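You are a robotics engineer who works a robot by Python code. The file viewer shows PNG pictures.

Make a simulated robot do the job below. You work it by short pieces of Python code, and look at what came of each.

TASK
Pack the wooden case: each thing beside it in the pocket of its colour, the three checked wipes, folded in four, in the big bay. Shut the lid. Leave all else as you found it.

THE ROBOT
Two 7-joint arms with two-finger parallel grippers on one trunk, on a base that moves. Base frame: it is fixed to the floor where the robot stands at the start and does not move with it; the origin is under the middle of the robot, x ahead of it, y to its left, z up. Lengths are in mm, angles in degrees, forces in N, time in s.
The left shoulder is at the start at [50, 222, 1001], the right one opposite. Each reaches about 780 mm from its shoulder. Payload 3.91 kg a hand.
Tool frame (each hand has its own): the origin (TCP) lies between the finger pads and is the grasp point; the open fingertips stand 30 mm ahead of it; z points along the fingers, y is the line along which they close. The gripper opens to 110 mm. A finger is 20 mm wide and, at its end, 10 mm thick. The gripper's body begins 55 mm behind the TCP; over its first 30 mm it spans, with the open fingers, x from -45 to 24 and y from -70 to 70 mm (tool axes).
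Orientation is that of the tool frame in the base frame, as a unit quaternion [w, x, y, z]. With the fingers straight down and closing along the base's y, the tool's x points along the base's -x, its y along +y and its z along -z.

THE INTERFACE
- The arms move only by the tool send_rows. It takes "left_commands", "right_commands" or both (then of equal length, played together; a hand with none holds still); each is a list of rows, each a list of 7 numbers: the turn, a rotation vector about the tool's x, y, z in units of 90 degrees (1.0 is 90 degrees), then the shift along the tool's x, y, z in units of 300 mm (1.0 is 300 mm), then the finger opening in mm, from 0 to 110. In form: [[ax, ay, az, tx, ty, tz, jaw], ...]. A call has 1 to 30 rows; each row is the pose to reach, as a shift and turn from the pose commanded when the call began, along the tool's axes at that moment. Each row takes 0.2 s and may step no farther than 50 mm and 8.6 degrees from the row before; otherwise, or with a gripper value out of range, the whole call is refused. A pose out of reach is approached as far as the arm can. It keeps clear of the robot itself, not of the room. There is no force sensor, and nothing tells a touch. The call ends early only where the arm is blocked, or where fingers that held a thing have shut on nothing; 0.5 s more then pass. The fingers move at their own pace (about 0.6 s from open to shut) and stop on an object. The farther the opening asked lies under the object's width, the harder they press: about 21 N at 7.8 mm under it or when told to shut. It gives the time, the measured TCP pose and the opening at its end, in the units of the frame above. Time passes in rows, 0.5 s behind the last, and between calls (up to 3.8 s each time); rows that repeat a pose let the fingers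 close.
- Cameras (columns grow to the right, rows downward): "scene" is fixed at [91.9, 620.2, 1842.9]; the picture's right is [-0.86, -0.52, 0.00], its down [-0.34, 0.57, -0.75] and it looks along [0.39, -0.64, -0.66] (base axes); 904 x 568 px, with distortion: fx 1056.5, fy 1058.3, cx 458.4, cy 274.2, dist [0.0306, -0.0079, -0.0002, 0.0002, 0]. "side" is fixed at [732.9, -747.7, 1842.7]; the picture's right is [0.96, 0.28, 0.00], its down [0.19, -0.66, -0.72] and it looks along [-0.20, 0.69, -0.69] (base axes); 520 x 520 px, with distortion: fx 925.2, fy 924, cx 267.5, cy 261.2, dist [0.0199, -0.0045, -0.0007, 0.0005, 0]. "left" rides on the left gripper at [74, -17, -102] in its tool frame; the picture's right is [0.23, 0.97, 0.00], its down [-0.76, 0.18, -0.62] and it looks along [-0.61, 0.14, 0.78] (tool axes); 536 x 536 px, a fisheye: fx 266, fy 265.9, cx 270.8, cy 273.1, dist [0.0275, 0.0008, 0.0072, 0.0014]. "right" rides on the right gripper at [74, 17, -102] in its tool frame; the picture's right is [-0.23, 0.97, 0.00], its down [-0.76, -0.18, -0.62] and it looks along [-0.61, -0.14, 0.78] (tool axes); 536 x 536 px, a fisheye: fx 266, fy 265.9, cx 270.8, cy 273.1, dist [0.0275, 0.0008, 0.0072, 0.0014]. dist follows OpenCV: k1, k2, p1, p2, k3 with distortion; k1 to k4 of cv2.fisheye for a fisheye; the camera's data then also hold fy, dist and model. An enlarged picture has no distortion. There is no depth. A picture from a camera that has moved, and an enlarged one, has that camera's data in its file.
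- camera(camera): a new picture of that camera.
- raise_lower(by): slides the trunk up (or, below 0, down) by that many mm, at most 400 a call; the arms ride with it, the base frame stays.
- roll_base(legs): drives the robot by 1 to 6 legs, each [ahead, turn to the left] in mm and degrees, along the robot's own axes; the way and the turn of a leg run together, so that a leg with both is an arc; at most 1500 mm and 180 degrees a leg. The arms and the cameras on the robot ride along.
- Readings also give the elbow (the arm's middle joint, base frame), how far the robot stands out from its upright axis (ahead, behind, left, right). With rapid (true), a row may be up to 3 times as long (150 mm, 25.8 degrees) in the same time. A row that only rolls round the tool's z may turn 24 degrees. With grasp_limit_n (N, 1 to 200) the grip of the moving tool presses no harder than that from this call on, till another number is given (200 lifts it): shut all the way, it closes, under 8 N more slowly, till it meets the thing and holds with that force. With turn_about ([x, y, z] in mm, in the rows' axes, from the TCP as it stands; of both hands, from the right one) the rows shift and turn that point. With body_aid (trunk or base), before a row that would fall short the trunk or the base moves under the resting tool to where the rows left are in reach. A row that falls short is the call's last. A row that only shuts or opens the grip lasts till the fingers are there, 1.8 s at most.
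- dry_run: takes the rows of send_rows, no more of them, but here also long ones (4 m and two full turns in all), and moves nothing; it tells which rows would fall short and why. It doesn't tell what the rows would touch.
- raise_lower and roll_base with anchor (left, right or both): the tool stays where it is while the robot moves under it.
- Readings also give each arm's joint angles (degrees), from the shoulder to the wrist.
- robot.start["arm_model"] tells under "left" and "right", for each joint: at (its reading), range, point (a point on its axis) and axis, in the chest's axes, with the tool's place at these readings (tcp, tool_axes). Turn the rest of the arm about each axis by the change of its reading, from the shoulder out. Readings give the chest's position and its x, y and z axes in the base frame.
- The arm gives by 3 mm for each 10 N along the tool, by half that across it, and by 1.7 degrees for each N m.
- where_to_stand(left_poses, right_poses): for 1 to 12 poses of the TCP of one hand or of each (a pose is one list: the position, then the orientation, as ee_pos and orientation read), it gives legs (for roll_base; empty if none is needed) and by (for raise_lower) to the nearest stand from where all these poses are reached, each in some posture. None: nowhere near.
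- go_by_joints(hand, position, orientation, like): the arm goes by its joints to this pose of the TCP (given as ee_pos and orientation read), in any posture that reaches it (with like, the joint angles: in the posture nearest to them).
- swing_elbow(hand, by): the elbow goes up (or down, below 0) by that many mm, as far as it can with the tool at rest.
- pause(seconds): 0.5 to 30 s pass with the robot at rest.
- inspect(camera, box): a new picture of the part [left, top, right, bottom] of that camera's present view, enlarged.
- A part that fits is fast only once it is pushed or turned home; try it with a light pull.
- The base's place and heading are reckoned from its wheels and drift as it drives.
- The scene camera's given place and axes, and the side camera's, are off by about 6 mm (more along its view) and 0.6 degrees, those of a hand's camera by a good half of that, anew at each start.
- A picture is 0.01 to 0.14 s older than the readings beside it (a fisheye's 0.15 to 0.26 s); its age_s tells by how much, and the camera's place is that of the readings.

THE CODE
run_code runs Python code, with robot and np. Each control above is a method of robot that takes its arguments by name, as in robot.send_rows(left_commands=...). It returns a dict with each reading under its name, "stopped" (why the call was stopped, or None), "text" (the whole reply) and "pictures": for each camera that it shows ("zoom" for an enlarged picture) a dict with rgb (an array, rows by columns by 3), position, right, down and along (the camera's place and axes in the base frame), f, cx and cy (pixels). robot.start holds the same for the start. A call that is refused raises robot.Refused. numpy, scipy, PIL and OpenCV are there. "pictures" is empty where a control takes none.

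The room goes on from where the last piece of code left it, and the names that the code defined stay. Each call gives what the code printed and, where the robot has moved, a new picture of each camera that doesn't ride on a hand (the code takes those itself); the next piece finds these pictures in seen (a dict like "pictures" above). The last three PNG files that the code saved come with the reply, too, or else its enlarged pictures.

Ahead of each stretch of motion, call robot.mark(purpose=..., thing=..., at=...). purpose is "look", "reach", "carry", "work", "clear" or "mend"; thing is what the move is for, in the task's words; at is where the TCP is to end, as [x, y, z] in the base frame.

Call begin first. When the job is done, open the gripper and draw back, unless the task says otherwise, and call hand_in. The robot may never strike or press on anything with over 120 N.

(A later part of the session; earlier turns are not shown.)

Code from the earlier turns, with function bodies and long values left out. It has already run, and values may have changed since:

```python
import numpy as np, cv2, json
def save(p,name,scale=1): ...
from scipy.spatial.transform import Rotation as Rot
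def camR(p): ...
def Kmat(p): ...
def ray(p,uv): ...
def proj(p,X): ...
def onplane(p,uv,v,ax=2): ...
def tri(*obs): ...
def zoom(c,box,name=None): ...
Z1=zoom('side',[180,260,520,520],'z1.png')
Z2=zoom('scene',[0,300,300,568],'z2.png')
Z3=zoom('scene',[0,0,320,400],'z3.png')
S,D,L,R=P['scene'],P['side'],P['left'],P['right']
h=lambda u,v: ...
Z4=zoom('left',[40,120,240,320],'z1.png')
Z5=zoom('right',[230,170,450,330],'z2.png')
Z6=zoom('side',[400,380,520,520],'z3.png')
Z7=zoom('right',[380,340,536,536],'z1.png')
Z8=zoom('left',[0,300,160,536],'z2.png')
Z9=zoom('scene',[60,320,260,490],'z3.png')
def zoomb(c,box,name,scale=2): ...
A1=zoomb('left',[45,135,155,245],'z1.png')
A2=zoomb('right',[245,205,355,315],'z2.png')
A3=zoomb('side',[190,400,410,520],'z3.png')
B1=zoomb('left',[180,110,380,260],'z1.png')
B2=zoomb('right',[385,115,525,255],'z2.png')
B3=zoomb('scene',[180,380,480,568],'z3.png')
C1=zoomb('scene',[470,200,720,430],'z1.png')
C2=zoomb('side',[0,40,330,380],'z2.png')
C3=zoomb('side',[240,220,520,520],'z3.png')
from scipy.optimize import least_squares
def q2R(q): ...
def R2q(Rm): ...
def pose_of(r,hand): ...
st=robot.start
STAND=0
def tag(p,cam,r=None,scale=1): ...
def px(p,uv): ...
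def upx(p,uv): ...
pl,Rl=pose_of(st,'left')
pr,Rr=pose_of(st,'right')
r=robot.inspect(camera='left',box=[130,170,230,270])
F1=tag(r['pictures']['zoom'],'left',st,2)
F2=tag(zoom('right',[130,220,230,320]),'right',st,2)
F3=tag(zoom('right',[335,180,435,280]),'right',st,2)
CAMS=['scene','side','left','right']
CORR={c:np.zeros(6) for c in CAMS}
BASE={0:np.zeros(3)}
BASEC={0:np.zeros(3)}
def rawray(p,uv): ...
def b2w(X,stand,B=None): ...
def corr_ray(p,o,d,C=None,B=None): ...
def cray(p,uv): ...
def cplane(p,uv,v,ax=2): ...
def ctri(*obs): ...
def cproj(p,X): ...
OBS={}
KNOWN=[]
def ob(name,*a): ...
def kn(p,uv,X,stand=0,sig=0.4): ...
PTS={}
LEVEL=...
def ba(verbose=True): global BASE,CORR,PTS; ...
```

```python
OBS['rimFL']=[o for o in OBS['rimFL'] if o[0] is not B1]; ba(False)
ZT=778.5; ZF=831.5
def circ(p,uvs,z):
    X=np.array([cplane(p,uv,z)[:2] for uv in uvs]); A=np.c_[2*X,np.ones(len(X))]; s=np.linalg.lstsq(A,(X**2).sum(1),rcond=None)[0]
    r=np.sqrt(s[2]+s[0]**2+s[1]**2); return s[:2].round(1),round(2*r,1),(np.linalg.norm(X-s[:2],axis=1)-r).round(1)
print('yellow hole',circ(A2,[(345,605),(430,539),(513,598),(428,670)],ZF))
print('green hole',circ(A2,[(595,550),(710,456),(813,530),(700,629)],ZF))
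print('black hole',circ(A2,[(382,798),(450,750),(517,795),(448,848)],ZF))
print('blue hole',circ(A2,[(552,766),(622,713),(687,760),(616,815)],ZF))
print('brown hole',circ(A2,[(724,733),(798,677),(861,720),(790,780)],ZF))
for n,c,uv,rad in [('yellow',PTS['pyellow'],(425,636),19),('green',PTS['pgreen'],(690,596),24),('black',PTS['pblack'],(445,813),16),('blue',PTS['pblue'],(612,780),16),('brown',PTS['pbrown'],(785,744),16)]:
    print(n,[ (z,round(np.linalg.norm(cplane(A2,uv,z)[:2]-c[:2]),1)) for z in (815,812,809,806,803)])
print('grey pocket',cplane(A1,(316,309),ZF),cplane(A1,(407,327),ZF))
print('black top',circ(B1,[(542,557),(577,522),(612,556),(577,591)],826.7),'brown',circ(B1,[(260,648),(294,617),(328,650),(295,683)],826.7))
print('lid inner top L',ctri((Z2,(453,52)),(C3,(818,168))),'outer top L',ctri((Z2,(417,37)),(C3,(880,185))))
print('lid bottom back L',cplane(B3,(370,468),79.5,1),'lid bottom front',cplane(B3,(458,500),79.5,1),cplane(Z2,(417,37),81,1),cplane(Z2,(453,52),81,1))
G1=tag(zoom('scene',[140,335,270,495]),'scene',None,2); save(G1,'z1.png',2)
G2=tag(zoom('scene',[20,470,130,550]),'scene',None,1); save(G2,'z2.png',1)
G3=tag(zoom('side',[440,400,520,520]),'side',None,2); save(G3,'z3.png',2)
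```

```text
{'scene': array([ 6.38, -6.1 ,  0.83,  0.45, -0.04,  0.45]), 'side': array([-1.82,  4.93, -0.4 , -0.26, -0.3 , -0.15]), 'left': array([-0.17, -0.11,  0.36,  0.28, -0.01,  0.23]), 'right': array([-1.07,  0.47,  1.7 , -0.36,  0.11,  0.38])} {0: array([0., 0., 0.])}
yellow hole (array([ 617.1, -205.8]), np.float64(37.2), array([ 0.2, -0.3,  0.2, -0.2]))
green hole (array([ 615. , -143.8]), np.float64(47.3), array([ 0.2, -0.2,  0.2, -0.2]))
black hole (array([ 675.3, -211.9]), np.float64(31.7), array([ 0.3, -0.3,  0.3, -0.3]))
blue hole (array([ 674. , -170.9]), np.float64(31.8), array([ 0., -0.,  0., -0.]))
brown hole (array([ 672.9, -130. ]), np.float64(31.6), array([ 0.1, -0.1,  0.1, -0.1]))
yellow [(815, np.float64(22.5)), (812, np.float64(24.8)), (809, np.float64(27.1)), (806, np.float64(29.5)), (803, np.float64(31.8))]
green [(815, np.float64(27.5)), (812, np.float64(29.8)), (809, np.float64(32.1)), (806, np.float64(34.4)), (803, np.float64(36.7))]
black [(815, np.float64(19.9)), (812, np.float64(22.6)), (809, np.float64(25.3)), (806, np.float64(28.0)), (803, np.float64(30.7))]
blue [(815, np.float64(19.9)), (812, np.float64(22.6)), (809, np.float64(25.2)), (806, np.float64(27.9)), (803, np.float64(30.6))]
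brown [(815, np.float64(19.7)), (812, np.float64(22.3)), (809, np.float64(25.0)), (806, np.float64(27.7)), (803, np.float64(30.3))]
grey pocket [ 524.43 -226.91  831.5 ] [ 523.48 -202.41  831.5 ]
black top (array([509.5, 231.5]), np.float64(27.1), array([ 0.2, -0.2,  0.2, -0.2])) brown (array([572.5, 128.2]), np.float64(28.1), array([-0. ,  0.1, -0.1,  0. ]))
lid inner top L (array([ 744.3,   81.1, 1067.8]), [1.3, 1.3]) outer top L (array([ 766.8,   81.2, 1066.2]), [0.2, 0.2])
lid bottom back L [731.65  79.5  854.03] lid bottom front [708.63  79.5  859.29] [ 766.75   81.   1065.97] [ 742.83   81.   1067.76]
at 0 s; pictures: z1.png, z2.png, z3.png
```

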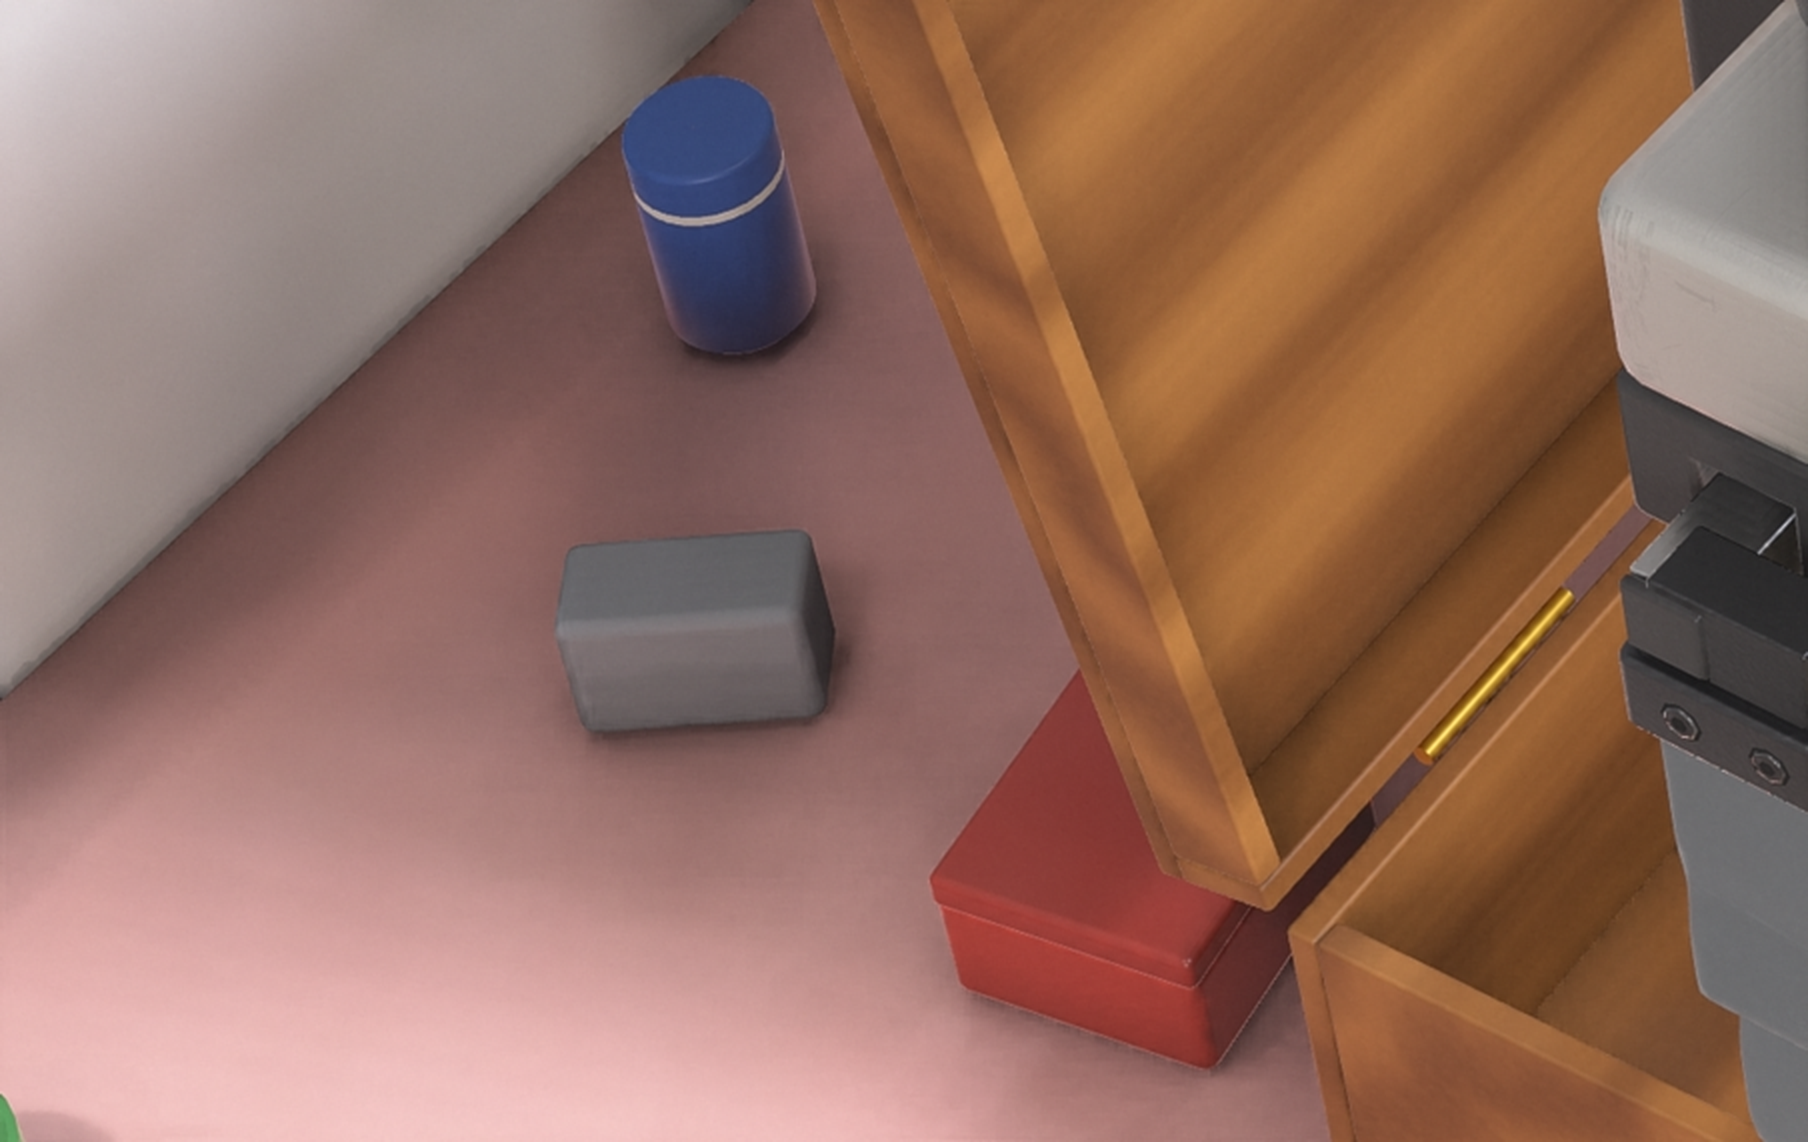

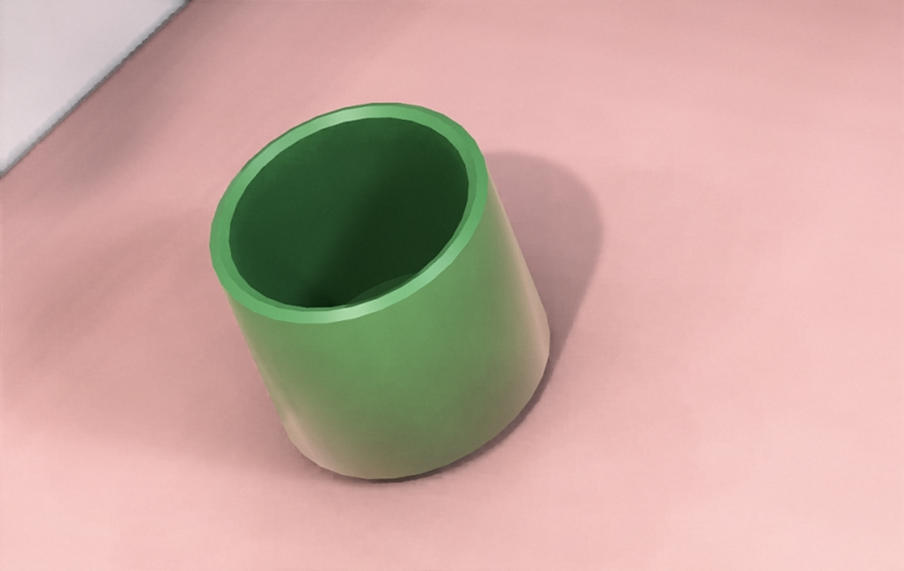

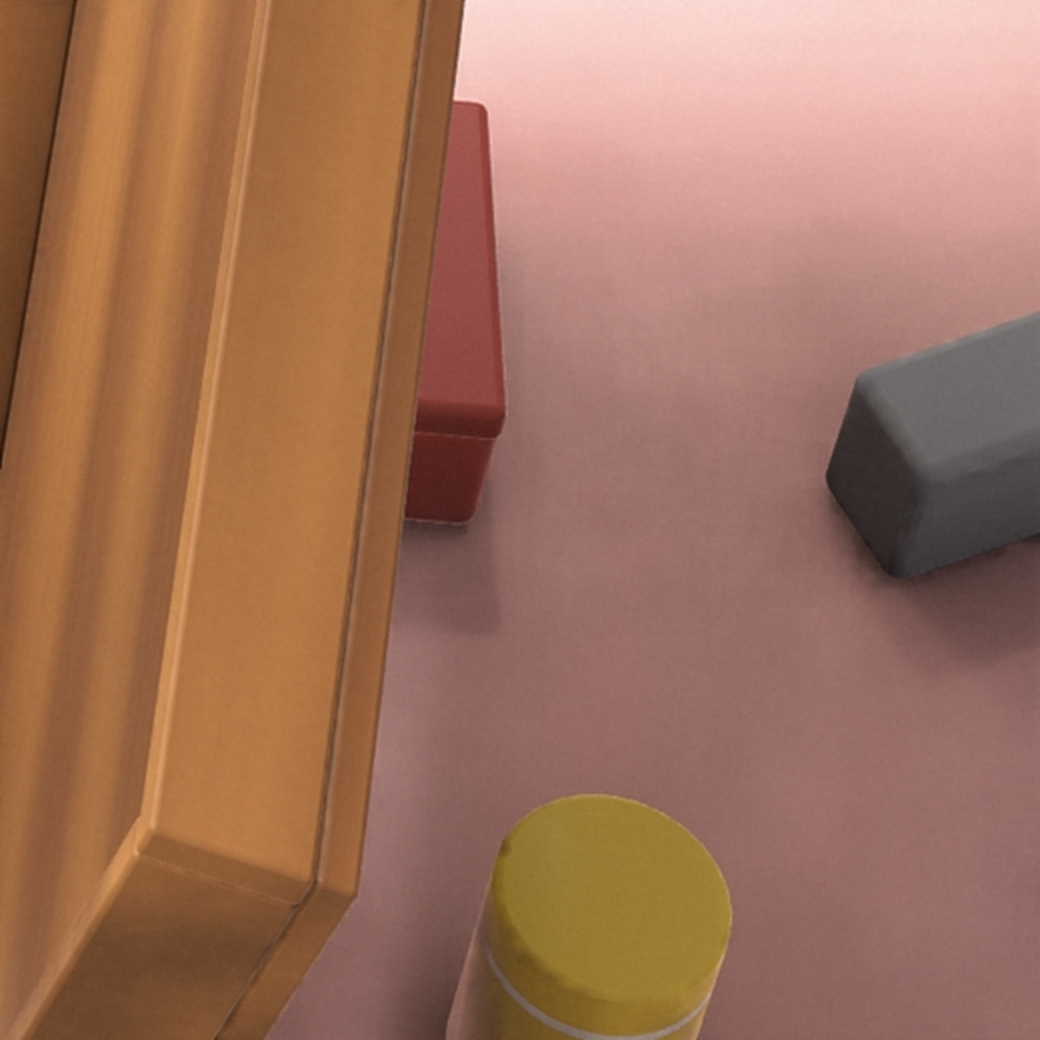

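```python
print('blue top',circ(G1,[(623,147),(665,88),(715,76),(776,118),(745,170),(686,187)],826.7))
print('blue base',circ(G1,[(672,328),(700,349),(735,353),(780,342),(815,300)],ZT))
for z in (822,826,830): print('green top',z,circ(G2,[(210,243),(260,148),(385,102),(487,178),(420,292),(310,323)],z))
print('green base',circ(G2,[(290,443),(330,470),(385,480),(450,467),(520,415),(550,352)],ZT))
for z in (822,826,830): print('yellow top',z,circ(G3,[(497,860),(540,808),(595,795),(690,830),(731,910),(690,982),(620,992),(530,950)],z))
print('red tops',ctri((G1,(930,880)),(G3,(486,102))))
print('red base',cplane(G1,(963,988),ZT),cplane(G1,(1214,1071),ZT),cplane(G1,(1292,966),ZT),cplane(G3,(472,523),ZT))
for z in (806,808,810): print('red top',z,cplane(G1,(930,880),z),cplane(G1,(1192,968),z),cplane(G1,(1078,674),z),cplane(G3,(486,102),z),cplane(G3,(506,408),z))
print('grey base',cplane(G1,(586,732),ZT),cplane(G1,(824,714),ZT),cplane(G1,(836,635),ZT),cplane(G3,(826,478),ZT),cplane(G3,(897,580),ZT))
for z in (803,805,807): print('grey top',z,[cplane(G1,u,z)[:2] for u in [(569,546),(808,529),(797,610),(556,627)]],[cplane(G3,u,z)[:2] for u in [(857,374),(928,478)]])
print('lid TR',cplane(G3,(357,895),1066),cplane(G3,(148,835),1067.8))
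print('wall',cplane(G1,(0,695),ZT),cplane(G1,(752,0),ZT),cplane(G2,(0,178),ZT))
print('rail up',ctri((S,(38,31)),(Z7,(275,392))),ctri((S,(25,45)),(Z7,(295,376))))
H1=tag(zoom('scene',[0,0,280,180]),'scene',None,2); save(H1,'z1.png',2)
H2=tag(zoom('scene',[0,190,140,400]),'scene',None,2); save(H2,'z2.png',2)
H3=tag(zoom('right',[440,340,536,436]),'right',st,2); save(H3,'z3.png',2)
```

```text
blue top (array([936.6, -24.3]), np.float64(28.5), array([-0.2,  0.1,  0.1, -0.3,  0.2,  0. ]))
blue base (array([938.4, -25.4]), np.float64(27.9), array([ 0.1, -0.1, -0.2,  0.3, -0.1]))
green top 822 (array([891.8, 219.8]), np.float64(44.3), array([-0.2,  0.3, -0. , -0.3,  0.4, -0.2]))
green top 826 (array([888.7, 221.4]), np.float64(44.1), array([-0.2,  0.3, -0. , -0.3,  0.4, -0.2]))
green top 830 (array([885.6, 222.9]), np.float64(44.0), array([-0.2,  0.3, -0. , -0.3,  0.4, -0.2]))
green base (array([891.6, 220. ]), np.float64(44.3), array([ 0.2, -0.3, -0.1,  0.3, -0. , -0.1]))
yellow top 822 (array([827.9, -69.1]), np.float64(32.9), array([ 0.4, -0.1, -0.3,  0.1,  0.2,  0.2, -0.4, -0. ]))
yellow top 826 (array([827.5, -71.7]), np.float64(32.8), array([ 0.4, -0.1, -0.3,  0.1,  0.2,  0.2, -0.4, -0. ]))
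yellow top 830 (array([827.2, -74.4]), np.float64(32.7), array([ 0.4, -0.1, -0.3,  0.1,  0.2,  0.2, -0.4, -0. ]))
red tops (array([793.9,  77.6, 808.6]), [0.1, 0.1])
red base [793.01  77.06 778.5 ] [743.88  68.02 778.5 ] [746.87  43.37 778.5 ] [803.5   19.55 778.5 ]
red top 806 [795.47  76.25 806.  ] [744.46  67.32 806.  ] [803.94  27.68 806.  ] [794.1   79.72 806.  ] [804.11  22.23 806.  ]
red top 808 [794.13  77.29 808.  ] [743.22  68.38 808.  ] [802.58  28.81 808.  ] [793.98  78.13 808.  ] [803.97  20.76 808.  ]
red top 810 [792.78  78.32 810.  ] [741.97  69.43 810.  ] [801.22  29.94 810.  ] [793.85  76.55 810.  ] [803.83  19.28 810.  ]
grey base [889.75  68.78 778.5 ] [855.81  43.25 778.5 ] [866.58  28.1  778.5 ] [855.92  43.29 778.5 ] [868.25  27.36 778.5 ]
grey top 803 [array([904.42,  50.93]), array([870.21,  25.41]), array([858.85,  40.83]), array([893.04,  66.25])] [array([855.91,  45.84]), array([868.09,  29.52])]
grey top 805 [array([902.87,  52.02]), array([868.73,  26.54]), array([857.39,  41.93]), array([891.51,  67.3 ])] [array([855.67,  44.32]), array([867.82,  28.03])]
grey top 807 [array([901.32,  53.1 ]), array([867.24,  27.67]), array([855.93,  43.03]), array([889.98,  68.35])] [array([855.43,  42.81]), array([867.56,  26.54])]
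lid TR [ 777.69 -238.21 1066.  ] [ 754.47 -238.25 1067.8 ]
wall [986.87 117.79 778.5 ] [992.55 -87.06 778.5 ] [982.32 229.44 778.5 ]
rail up (array([ 914.2,   51.6, 1346. ]), [0.6, 0.6]) (array([ 910.1,   73.9, 1339.1]), [2.9, 2.9])
at 0 s; pictures: z1.png, z2.png, z3.png
```

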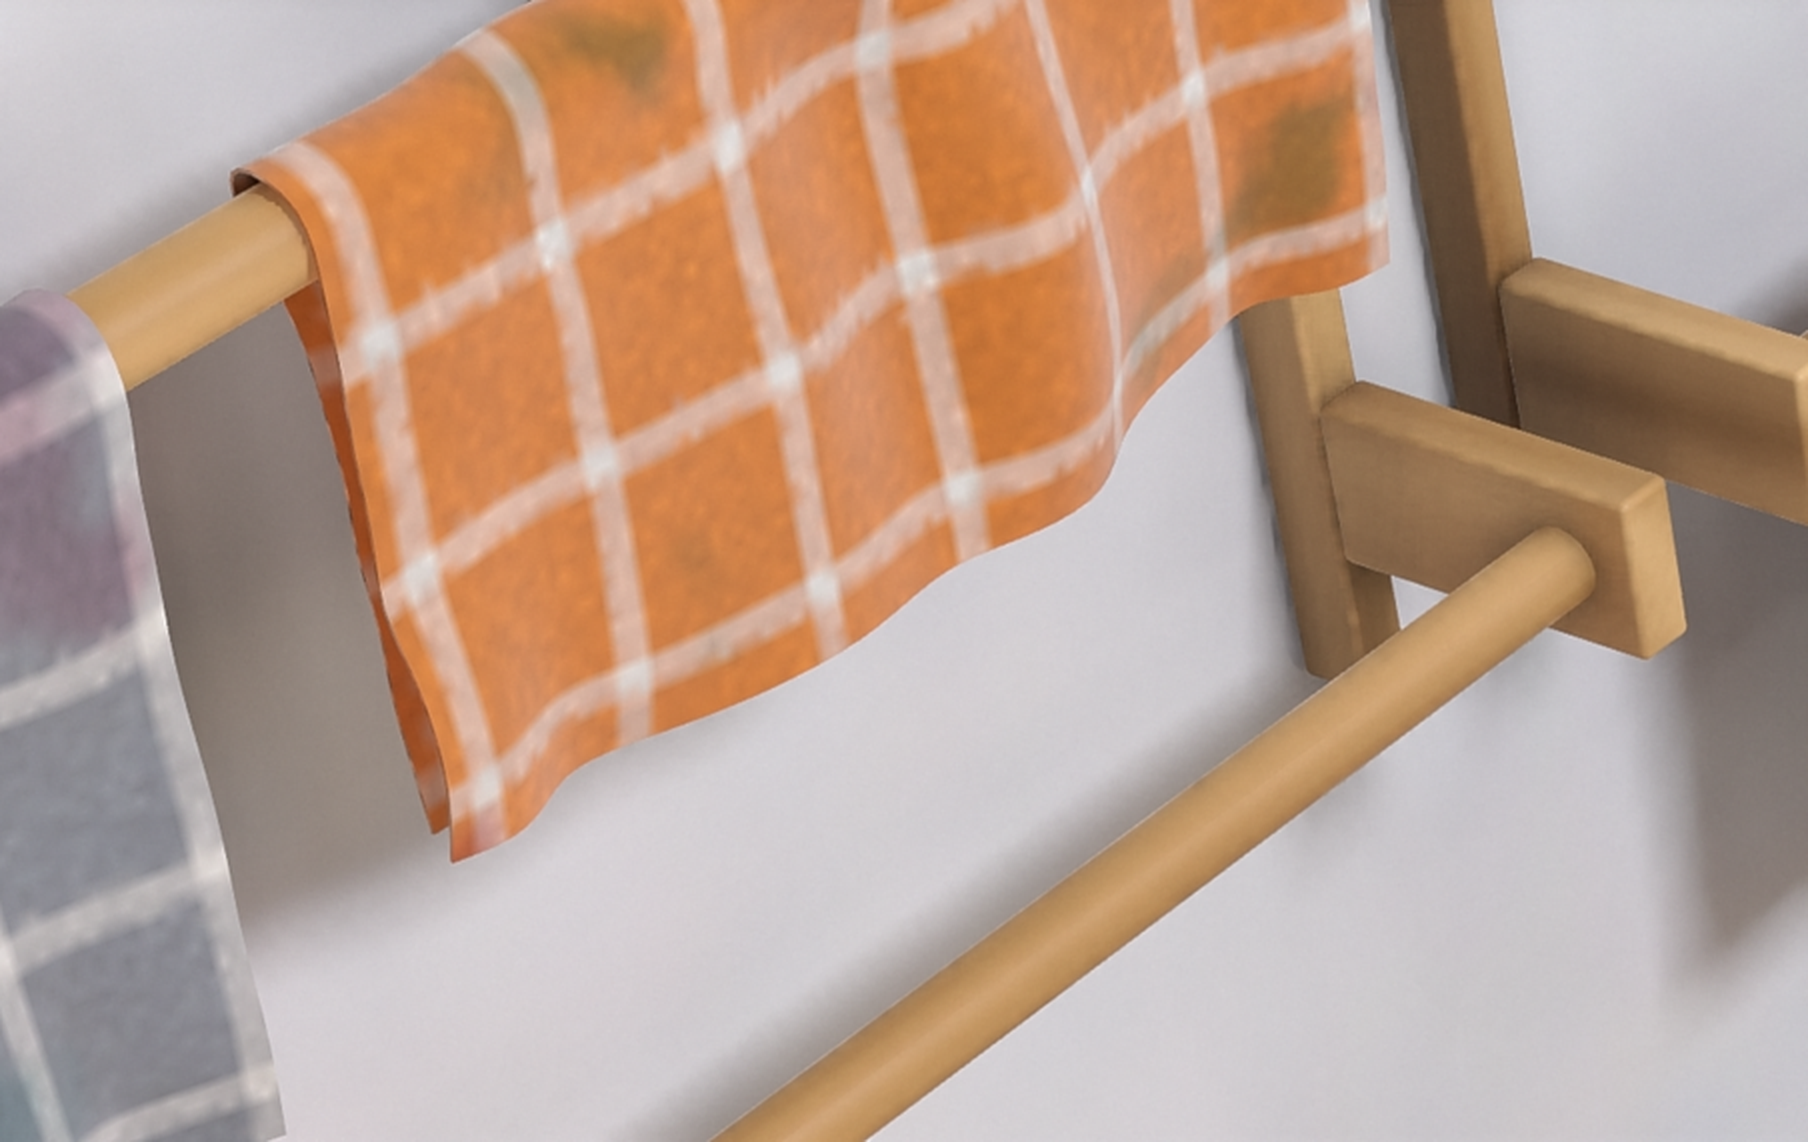

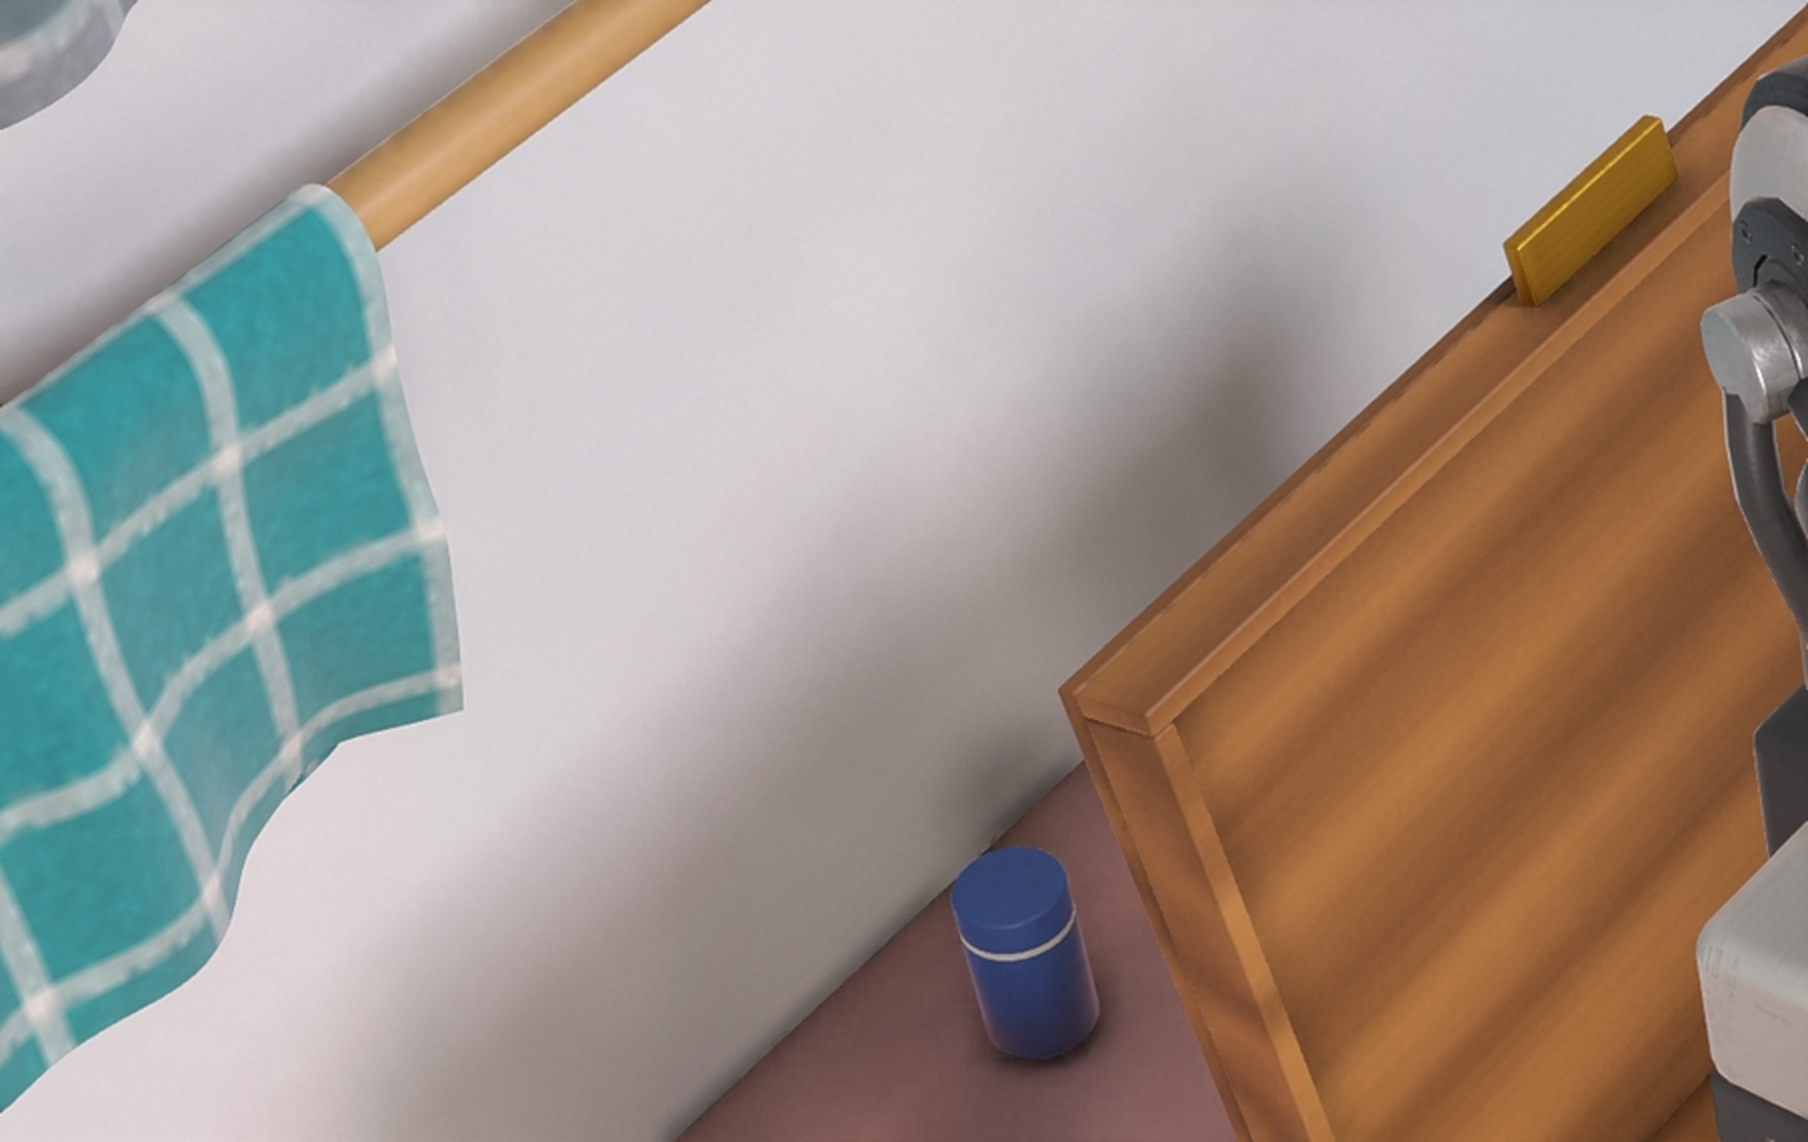

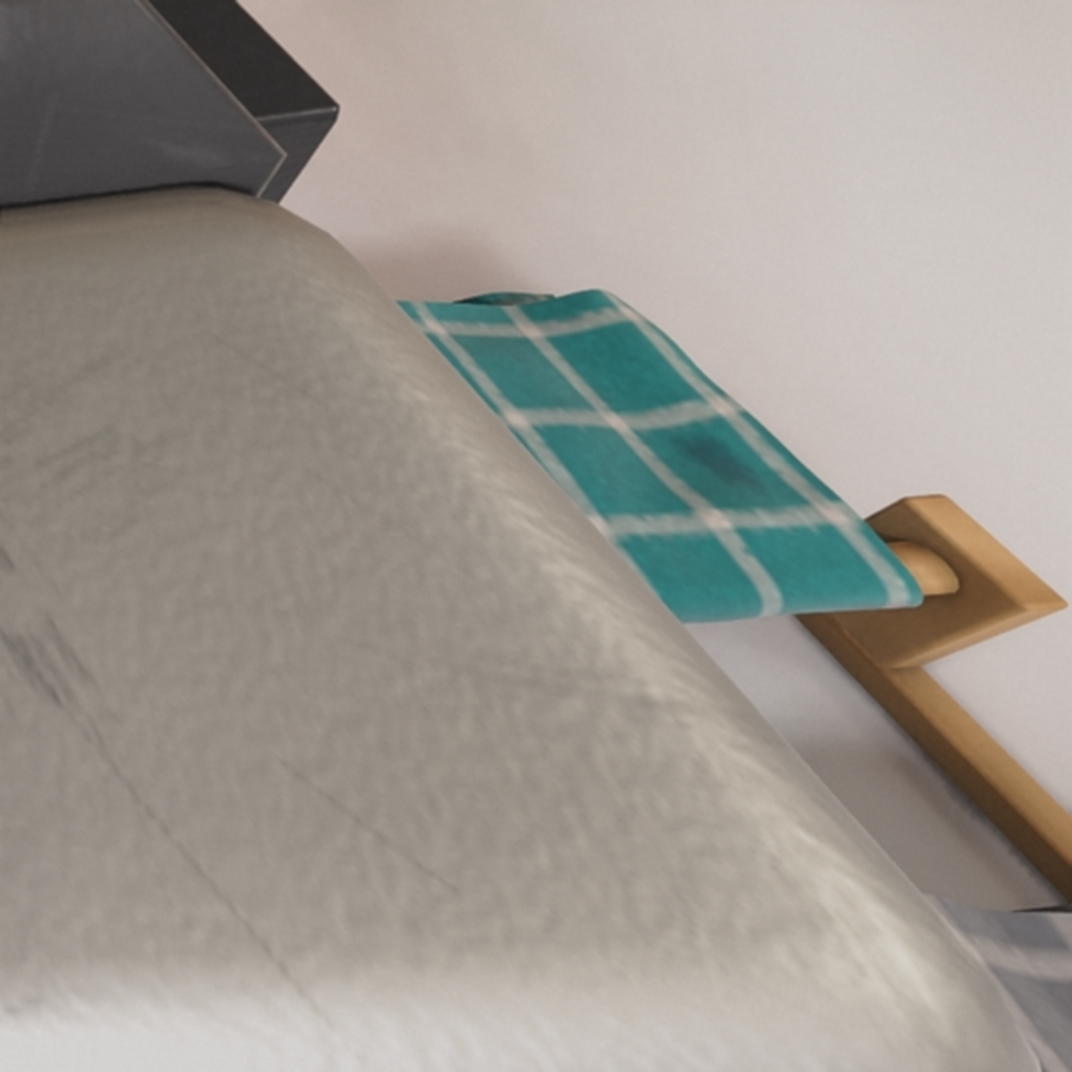

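```python
for uv in [(750,303),(757,280),(800,440),(820,500),(808,480),(820,555),(890,540)]:
    print(uv,[cplane(S,uv,y,1).round(0) for y in (-100,0,100)])
print('wheel/knee',ctri((L,h(390,58)),(R,h(552,135))),ctri((L,h(548,82)),(R,h(712,108))))
def wallx(y): return 990.0-0.032*y
def onwall(p,uv,off):
    o,d=cray(p,uv); t=(990.0-off-0.032*o[1]-o[0])/(d[0]+0.032*d[1]); return (o+t*d).round(1)
for off in (70,75,80):
    print(off,'up rail edges',onwall(H1,(170,232),off),onwall(H1,(210,338),off),'low',onwall(H1,(712,1140),off),onwall(H1,(800,1140),off),onwall(H1,(1560,565),off))
print('bracket',onwall(H1,(1320,415),12),onwall(H1,(1308,670),0))
print('orange corners',onwall(H1,(452,862),85),onwall(H1,(433,833),68),onwall(H1,(1390,263),85))
print('teal corner',onwall(H2,(463,708),85),onwall(H2,(330,190),75),onwall(H3,(600,290),85),onwall(H3,(922,603),75),onwall(H3,(950,570),75))
print('grey corner',onwall(H1,(285,1135),85),onwall(H1,(60,295),75),onwall(Z7,(455,217),85))
print('orange top R',onwall(Z8,(92,372),75),onwall(Z8,(52,355),75))
print('latch',ctri((H2,(1505,242)),(C3,(832,436))),ctri((H2,(1662,118)),(C3,(808,560))))
J1=tag(zoom('scene',[700,150,904,568]),'scene',None,1); save(J1,'z1.png',1)
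J2=tag(zoom('right',[200,0,420,120]),'right',st,2); save(J2,'z2.png',2)
J3=tag(zoom('left',[130,0,350,120]),'left',st,2); save(J3,'z3.png',2)
```

```text
(750, 303) [array([ 238., -100., 1200.]), array([ 218.,    0., 1290.]), array([ 199.,  100., 1380.])]
(757, 280) [array([ 236., -100., 1228.]), array([ 217.,    0., 1314.]), array([ 198.,  100., 1400.])]
(800, 440) [array([ 163., -100., 1059.]), array([ 154.,    0., 1169.]), array([ 145.,  100., 1279.])]
(820, 500) [array([ 128., -100.,  990.]), array([ 124.,    0., 1110.]), array([ 120.,  100., 1229.])]
(808, 480) [array([ 144., -100., 1011.]), array([ 138.,    0., 1127.]), array([ 132.,  100., 1244.])]
(820, 555) [array([ 111., -100.,  911.]), array([ 109.,    0., 1041.]), array([ 107.,  100., 1172.])]
(890, 540) [array([  58., -100.,  977.]), array([  64.,    0., 1099.]), array([  70.,  100., 1220.])]
wheel/knee (array([ 201.9, -128.6,  355.8]), [4.8, 4.8]) (array([200.7, 128.4, 360.3]), [2.5, 2.5])
70 up rail edges [ 917.9   66.1 1346. ] [ 917.9   64.9 1327.5] low [ 919.5   15.5 1145. ] [ 920.1   -2.7 1133.2] [ 927.  -217.4 1134.5]
75 up rail edges [ 912.8   69.5 1349.1] [ 912.8   68.3 1330.7] low [ 914.4   19.2 1149.4] [ 915.     1.1 1137.6] [ 921.8 -212.2 1139. ]
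80 up rail edges [ 907.7   72.9 1352.2] [ 907.7   71.7 1334. ] low [ 909.3   22.9 1153.8] [ 909.8    4.9 1142.1] [ 916.6 -207.  1143.4]
bracket [ 984.9 -216.4 1151. ] [ 996.8 -211.4 1090.3]
orange corners [ 903.1   60.8 1235.4] [ 920.4   50.8 1229.1] [ 910.5 -170.3 1228.8]
teal corner [ 901.1  121.8 1027.8] [ 911.6  106.6 1148.1] [ 894.3  335.3 1032.7] [ 904.1  341.6 1147.5] [ 903.5  359.4 1138.6]
grey corner [ 901.6  105.3 1210.2] [ 912.1   90.6 1349.1] [ 894.6  325.7 1230.4]
orange top R [ 920.7 -178.1 1347.8] [ 922.1 -222.4 1338.1]
latch (array([ 764.5,  -53.9, 1084.6]), [0.2, 0.2]) (array([ 763.4, -104.3, 1083.6]), [0.0, 0.0])
at 0 s; pictures: z1.png, z2.png, z3.png
```

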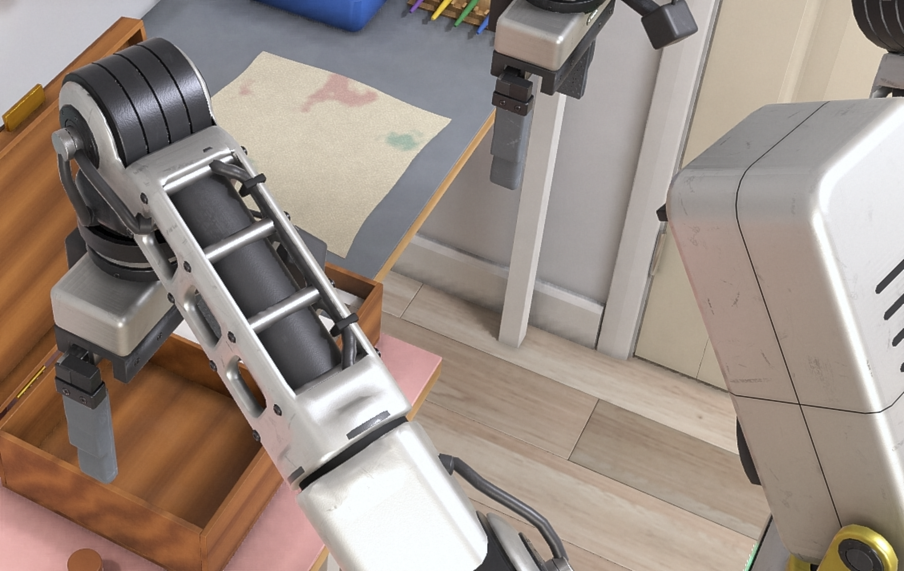

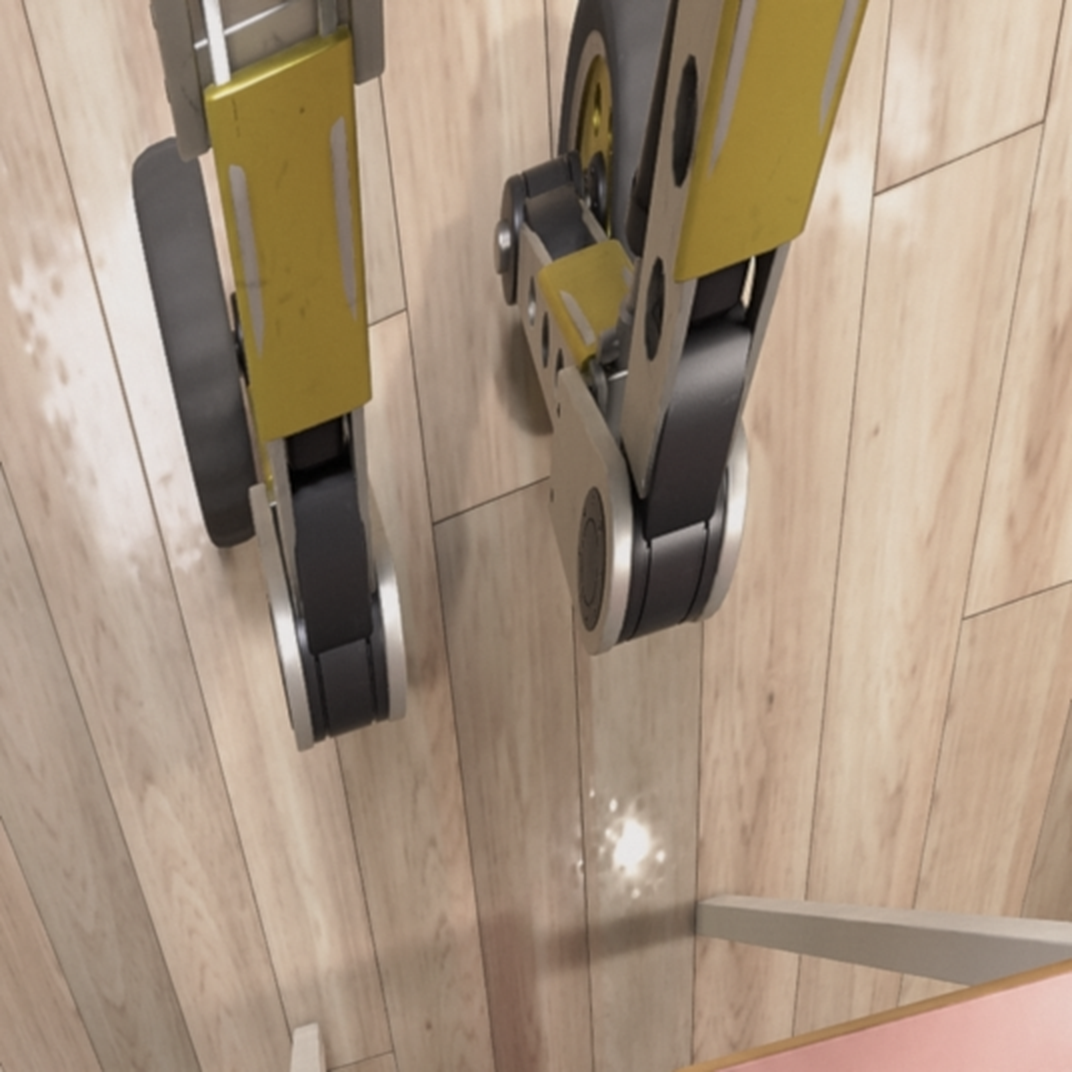

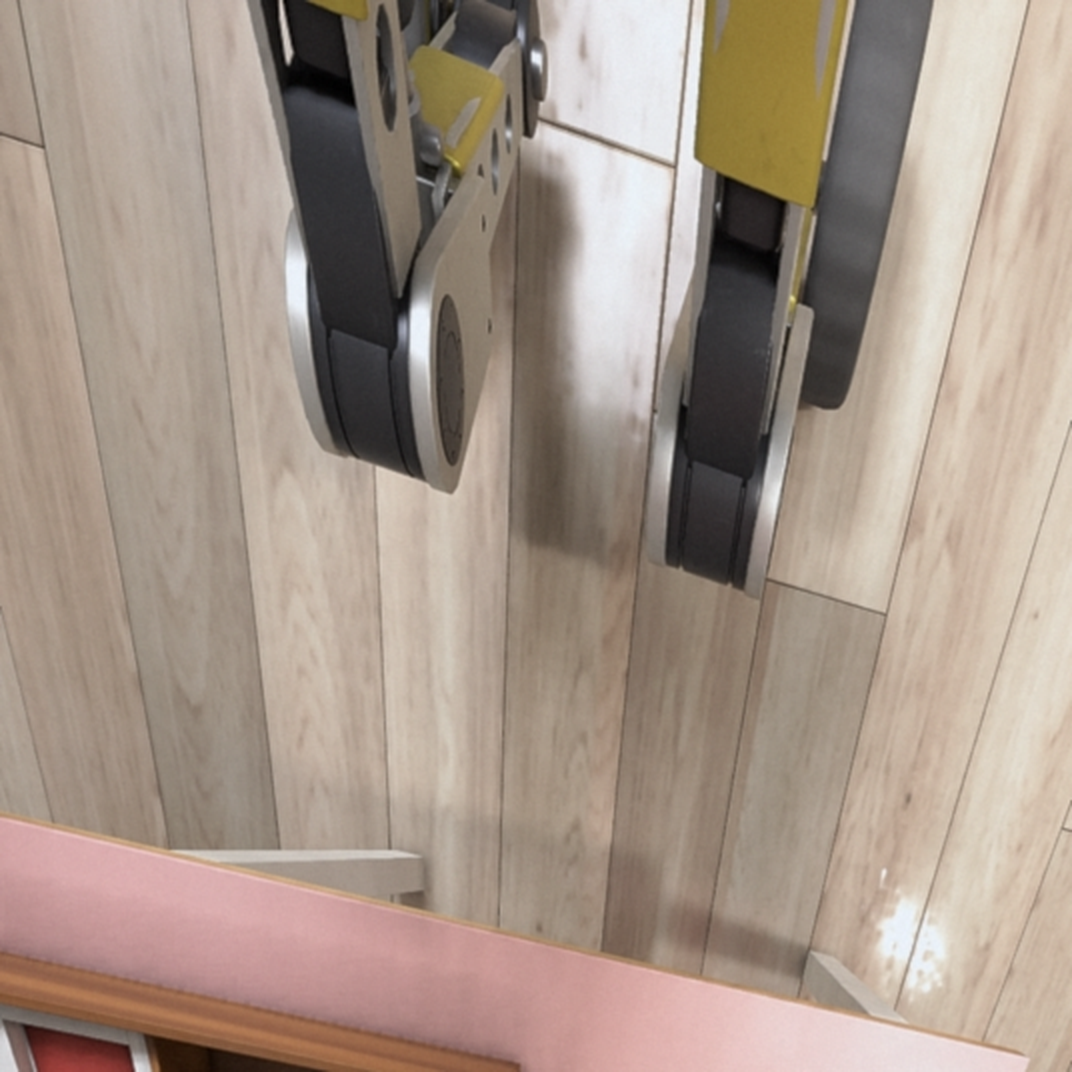

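```python
AM=st['arm_model']
def _rot(ax,a):
    x,y,z=ax; c,s=np.cos(a),np.sin(a); C=1-c
    return np.array([[c+x*x*C,x*y*C-z*s,x*z*C+y*s],[y*x*C+z*s,c+y*y*C,y*z*C-x*s],[z*x*C-y*s,z*y*C+x*s,c+z*z*C]])
for hnd in ('left','right'):
    m=AM[hnd]; m['P']=np.array(m['point']); m['A']=np.array(m['axis']); m['A']/=np.linalg.norm(m['A'],axis=1)[:,None]; m['Q']=np.array(m['at']); m['Rg']=np.array(m['range'])
def fk(hand,q,chest=(np.zeros(3),np.eye(3))):
    m=AM[hand]; Rm=chest[1].copy(); t=chest[0].copy(); pts=[];axs=[]
    for i in range(7):
        pts.append(Rm@m['P'][i]+t); axs.append(Rm@m['A'][i])
        Ri=_rot(m['A'][i],np.radians(q[i]-m['Q'][i])); t=t+Rm@(m['P'][i]-Ri@m['P'][i]); Rm=Rm@Ri
    return Rm@np.array(m['tcp'])+t,Rm@np.array(m['tool_axes']).T,np.array(pts),np.array(axs)
def ik(hand,p,Rt,chest,q0,elbow=None,it=60,w=0.02):
    q=np.array(q0,float); Rg=AM[hand]['Rg']
    for k in range(it):
        t,Rm,pts,axs=fk(hand,q,chest)
        e=np.r_[(p-t),200*Rot.from_matrix(Rt@Rm.T).as_rotvec()]
        J=np.vstack([np.cross(axs,t-pts).T,200*axs.T])
        if elbow is not None and k<it-12:
            Je=np.cross(axs,pts[3]-pts).T; Je[:,3:]=0
            J=np.vstack([J,0.1*Je]); e=np.r_[e,0.1*(elbow-pts[3])]
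        elif np.linalg.norm(e)<0.05: break
        dq=np.degrees(np.linalg.solve(J.T@J+25*np.eye(7),J.T@e)); dq*=min(1,20/(np.abs(dq).max()+1e-9))
        q=np.clip(q+dq,Rg[:,0],Rg[:,1])
    t,Rm,pts,axs=fk(hand,q,chest)
    return q,np.linalg.norm(np.r_[(p-t),200*Rot.from_matrix(Rt@Rm.T).as_rotvec()]),pts
def Rz(a): return _rot([0,0,1],np.radians(a))
def chest_at(x,y,hd,z=1001.4): return (np.array([x,y,z],float),Rz(hd))
def toolR(yaw,tilt,roll=0):
    # fingers point toward heading yaw, tilt from straight down; roll 0: camera on the near/lower side, 180: upper/far side
    R0=np.array([[-1,0,0],[0,1,0],[0,0,-1.]])
    return Rz(yaw)@_rot([0,1,0],-np.radians(tilt))@R0@Rz(roll)
print(toolR(0,45,180))
print(fk('left',st['left_joint angles'],chest_at(0,0,0))[:2])
def wts(l=None,r=None):
    kw={}
    if l: kw['left_poses']=[list(map(float,p))+list(map(float,R2q(Rm))) for p,Rm in l]
    if r: kw['right_poses']=[list(map(float,p))+list(map(float,R2q(Rm))) for p,Rm in r]
    try: o=robot.where_to_stand(**kw)
    except robot.Refused as e: return str(e)
    legs=o.get('legs')
    if not isinstance(legs,list): return o['text']
    x,y,hd=ROB
    for a,tn in legs:
        if abs(tn)<1e-6: x+=a*np.cos(np.radians(hd)); y+=a*np.sin(np.radians(hd))
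        else:
            rr=a/np.radians(tn); x+=rr*(np.sin(np.radians(hd+tn))-np.sin(np.radians(hd))); y-=rr*(np.cos(np.radians(hd+tn))-np.cos(np.radians(hd)))
        hd+=tn
    return (round(x),round(y),round(hd,1),o.get('by'),legs)
ROB=(0,0,0)
for yy in (-60,60,220):
  for tilt in (15,30,45):
    Rm=toolR(1.8,tilt,90); Rm2=toolR(1.8,tilt,-90)
    c=np.array([912,yy,1340.])-Rm[:,2]*28
    print(yy,tilt,wts([(c+[0,90,0],Rm)],[(c-[0,90,0],Rm2)]))
for xx in (800,840,860,880,900): print(xx,wts([([xx,270,830],toolR(0,0))],[([xx,-170,830],toolR(0,0))]))
```

```text
[[ 0.71  0.    0.71]
 [ 0.   -1.    0.  ]
 [ 0.71  0.   -0.71]]
(array([ 440.86,  180.1 , 1201.2 ]), array([[-1., -0., -0.],
       [-0.,  1.,  0.],
       [ 0.,  0., -1.]]))
-60 15 legs: None
by: None
-60 30 legs: None
by: None
-60 45 legs: None
by: None
60 15 legs: None
by: None
60 30 legs: None
by: None
60 45 legs: None
by: None
220 15 legs: None
by: None
220 30 legs: None
by: None
220 45 legs: None
by: None
800 (225, 75, 0.0, 0.0, [[0.0, 18.4], [237.2, 0.0], [0.0, -18.4]])
840 legs: None
by: None
860 legs: None
by: None
880 legs: None
by: None
900 legs: None
by: None
at 0 s; pictures: scene, side
```

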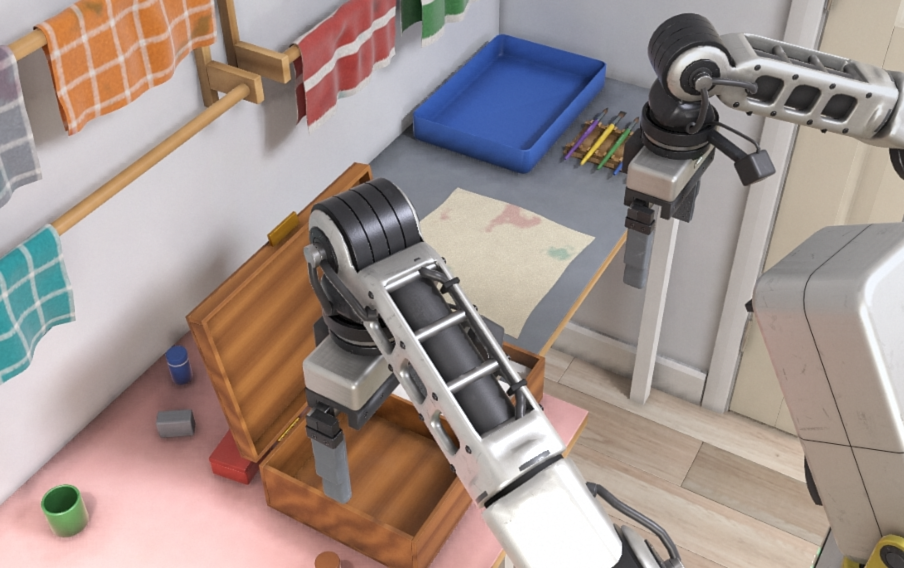

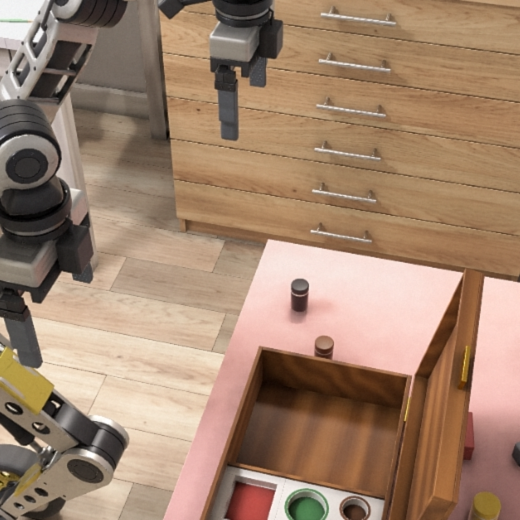

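```python
def tplane(p,uv,pose,v,ax):
    o,d=cray(p,uv); t,Rm=pose; o=Rm.T@(o-t); d=Rm.T@d; return (o+d*(v-o[ax])/d[ax]).round(1)
PL=(pl,Rl); PR=(pr,Rr)
print('step',tplane(F1,(97,546),PL,10,0),tplane(F1,(230,540),PL,10,0),tplane(F1,(420,352),PL,10,0),tplane(F3,(722,490),PR,10,0),tplane(F3,(600,488),PR,10,0),tplane(F3,(910,690),PR,10,0))
print('step scene',tplane(B3,(958,638),PL,10,0),tplane(B3,(822,572),PL,-10,0))
print('block',tplane(B3,(930,422),PL,13,0),tplane(B3,(762,340),PL,-13,0),tplane(B3,(918,290),PL,11,0))
print('body',tplane(B3,(1072,310),PL,24,0),tplane(B3,(1070,190),PL,24,0),tplane(B3,(1048,48),PL,24,0),tplane(B3,(770,165),PL,-24,0))
print('black box', [tplane(C2,u,PR,-45,0) for u in [(245,715),(290,645),(272,575),(228,640)]])
print('cam', [tplane(S,u,PR,17,1) for u in [(748,185),(775,170),(765,150),(735,160)]])
print('drum', [tplane(S,u,PR,0,1) for u in [(690,13),(648,50)]], tplane(S,(311,256),PL,-190,2),tplane(S,(703,82),PR,-190,2))
print('flange',[tplane(S,u,PR,-128,2) for u in [(641,122),(718,122),(680,152)]])
for p,uv in [(J3,(835,405)),(J3,(930,10)),(J2,(228,545)),(J2,(135,160))]: print('wheel',cplane(p,uv,170),cplane(p,uv,300))
print('legs',ctri((B1,(636,208)),(B2,(32,328))),ctri((B1,(668,213)),(B2,(52,320))),cplane(J3,(422,858),0),cplane(J3,(424,893),0),cplane(J2,(298,1027),0))
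print('table underside',cplane(C1,(868,1085),438,0),cplane(B2,(842,303),419,0))
```

```text
step [ 10.  -68.8   0.9] [ 10.  -63.8   3.9] [ 10.  -63.   28.6] [10.  68.4  0.7] [10.  63.6  3.2] [ 10.   68.  -18.1]
step scene [10.  68.6  1.7] [-10.   69.9   0.6]
block [ 13.   71.9 -45.9] [-13.   71.  -43.7] [ 11.   68.8 -65.6]
body [ 24.   57.  -57.9] [ 24.   55.1 -77.5] [  24.    56.4 -103.2] [-24.   53.7 -52. ]
black box [array([-45. , -19.7, -65.7]), array([-45. ,  13.6, -64.5]), array([-45. ,  10.2, -96.5]), array([-45. , -21. , -97.9])]
cam [array([ 77.7,  17. , -91.8]), array([  97.7,   17. , -115.9]), array([  85.4,   17. , -132.7]), array([  61.6,   17. , -113.3])]
drum [array([  -5.9,    0. , -230.9]), array([ -38.9,    0. , -185.8])] [ -16.2   38.2 -190. ] [  25.2   32.2 -190. ]
flange [array([ -27.3,   25.4, -128. ]), array([  32.6,  -10.4, -128. ]), array([  21.3,   51.1, -128. ])]
wheel [ 43.03 196.37 170.  ] [ 80.27 192.53 300.  ]
wheel [-143.53  207.07  170.  ] [-84.89 202.   300.  ]
wheel [  38.97 -191.22  170.  ] [  67.64 -188.83  300.  ]
wheel [-163.94 -202.23  170.  ] [-111.4  -198.55  300.  ]
legs (array([441.5, 318. ,  -3.8]), [0.9, 0.9]) (array([441.9, 352. , -36.8]), [0.7, 0.7]) [ 459.47 -206.32    0.  ] [ 496.45 -203.58    0.  ] [ 456.97 -233.58    0.  ]
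table underside [ 438.   -258.26  762.93] [419.   366.29 757.6 ]
at 0 s; pictures: none, as the robot has not moved
```

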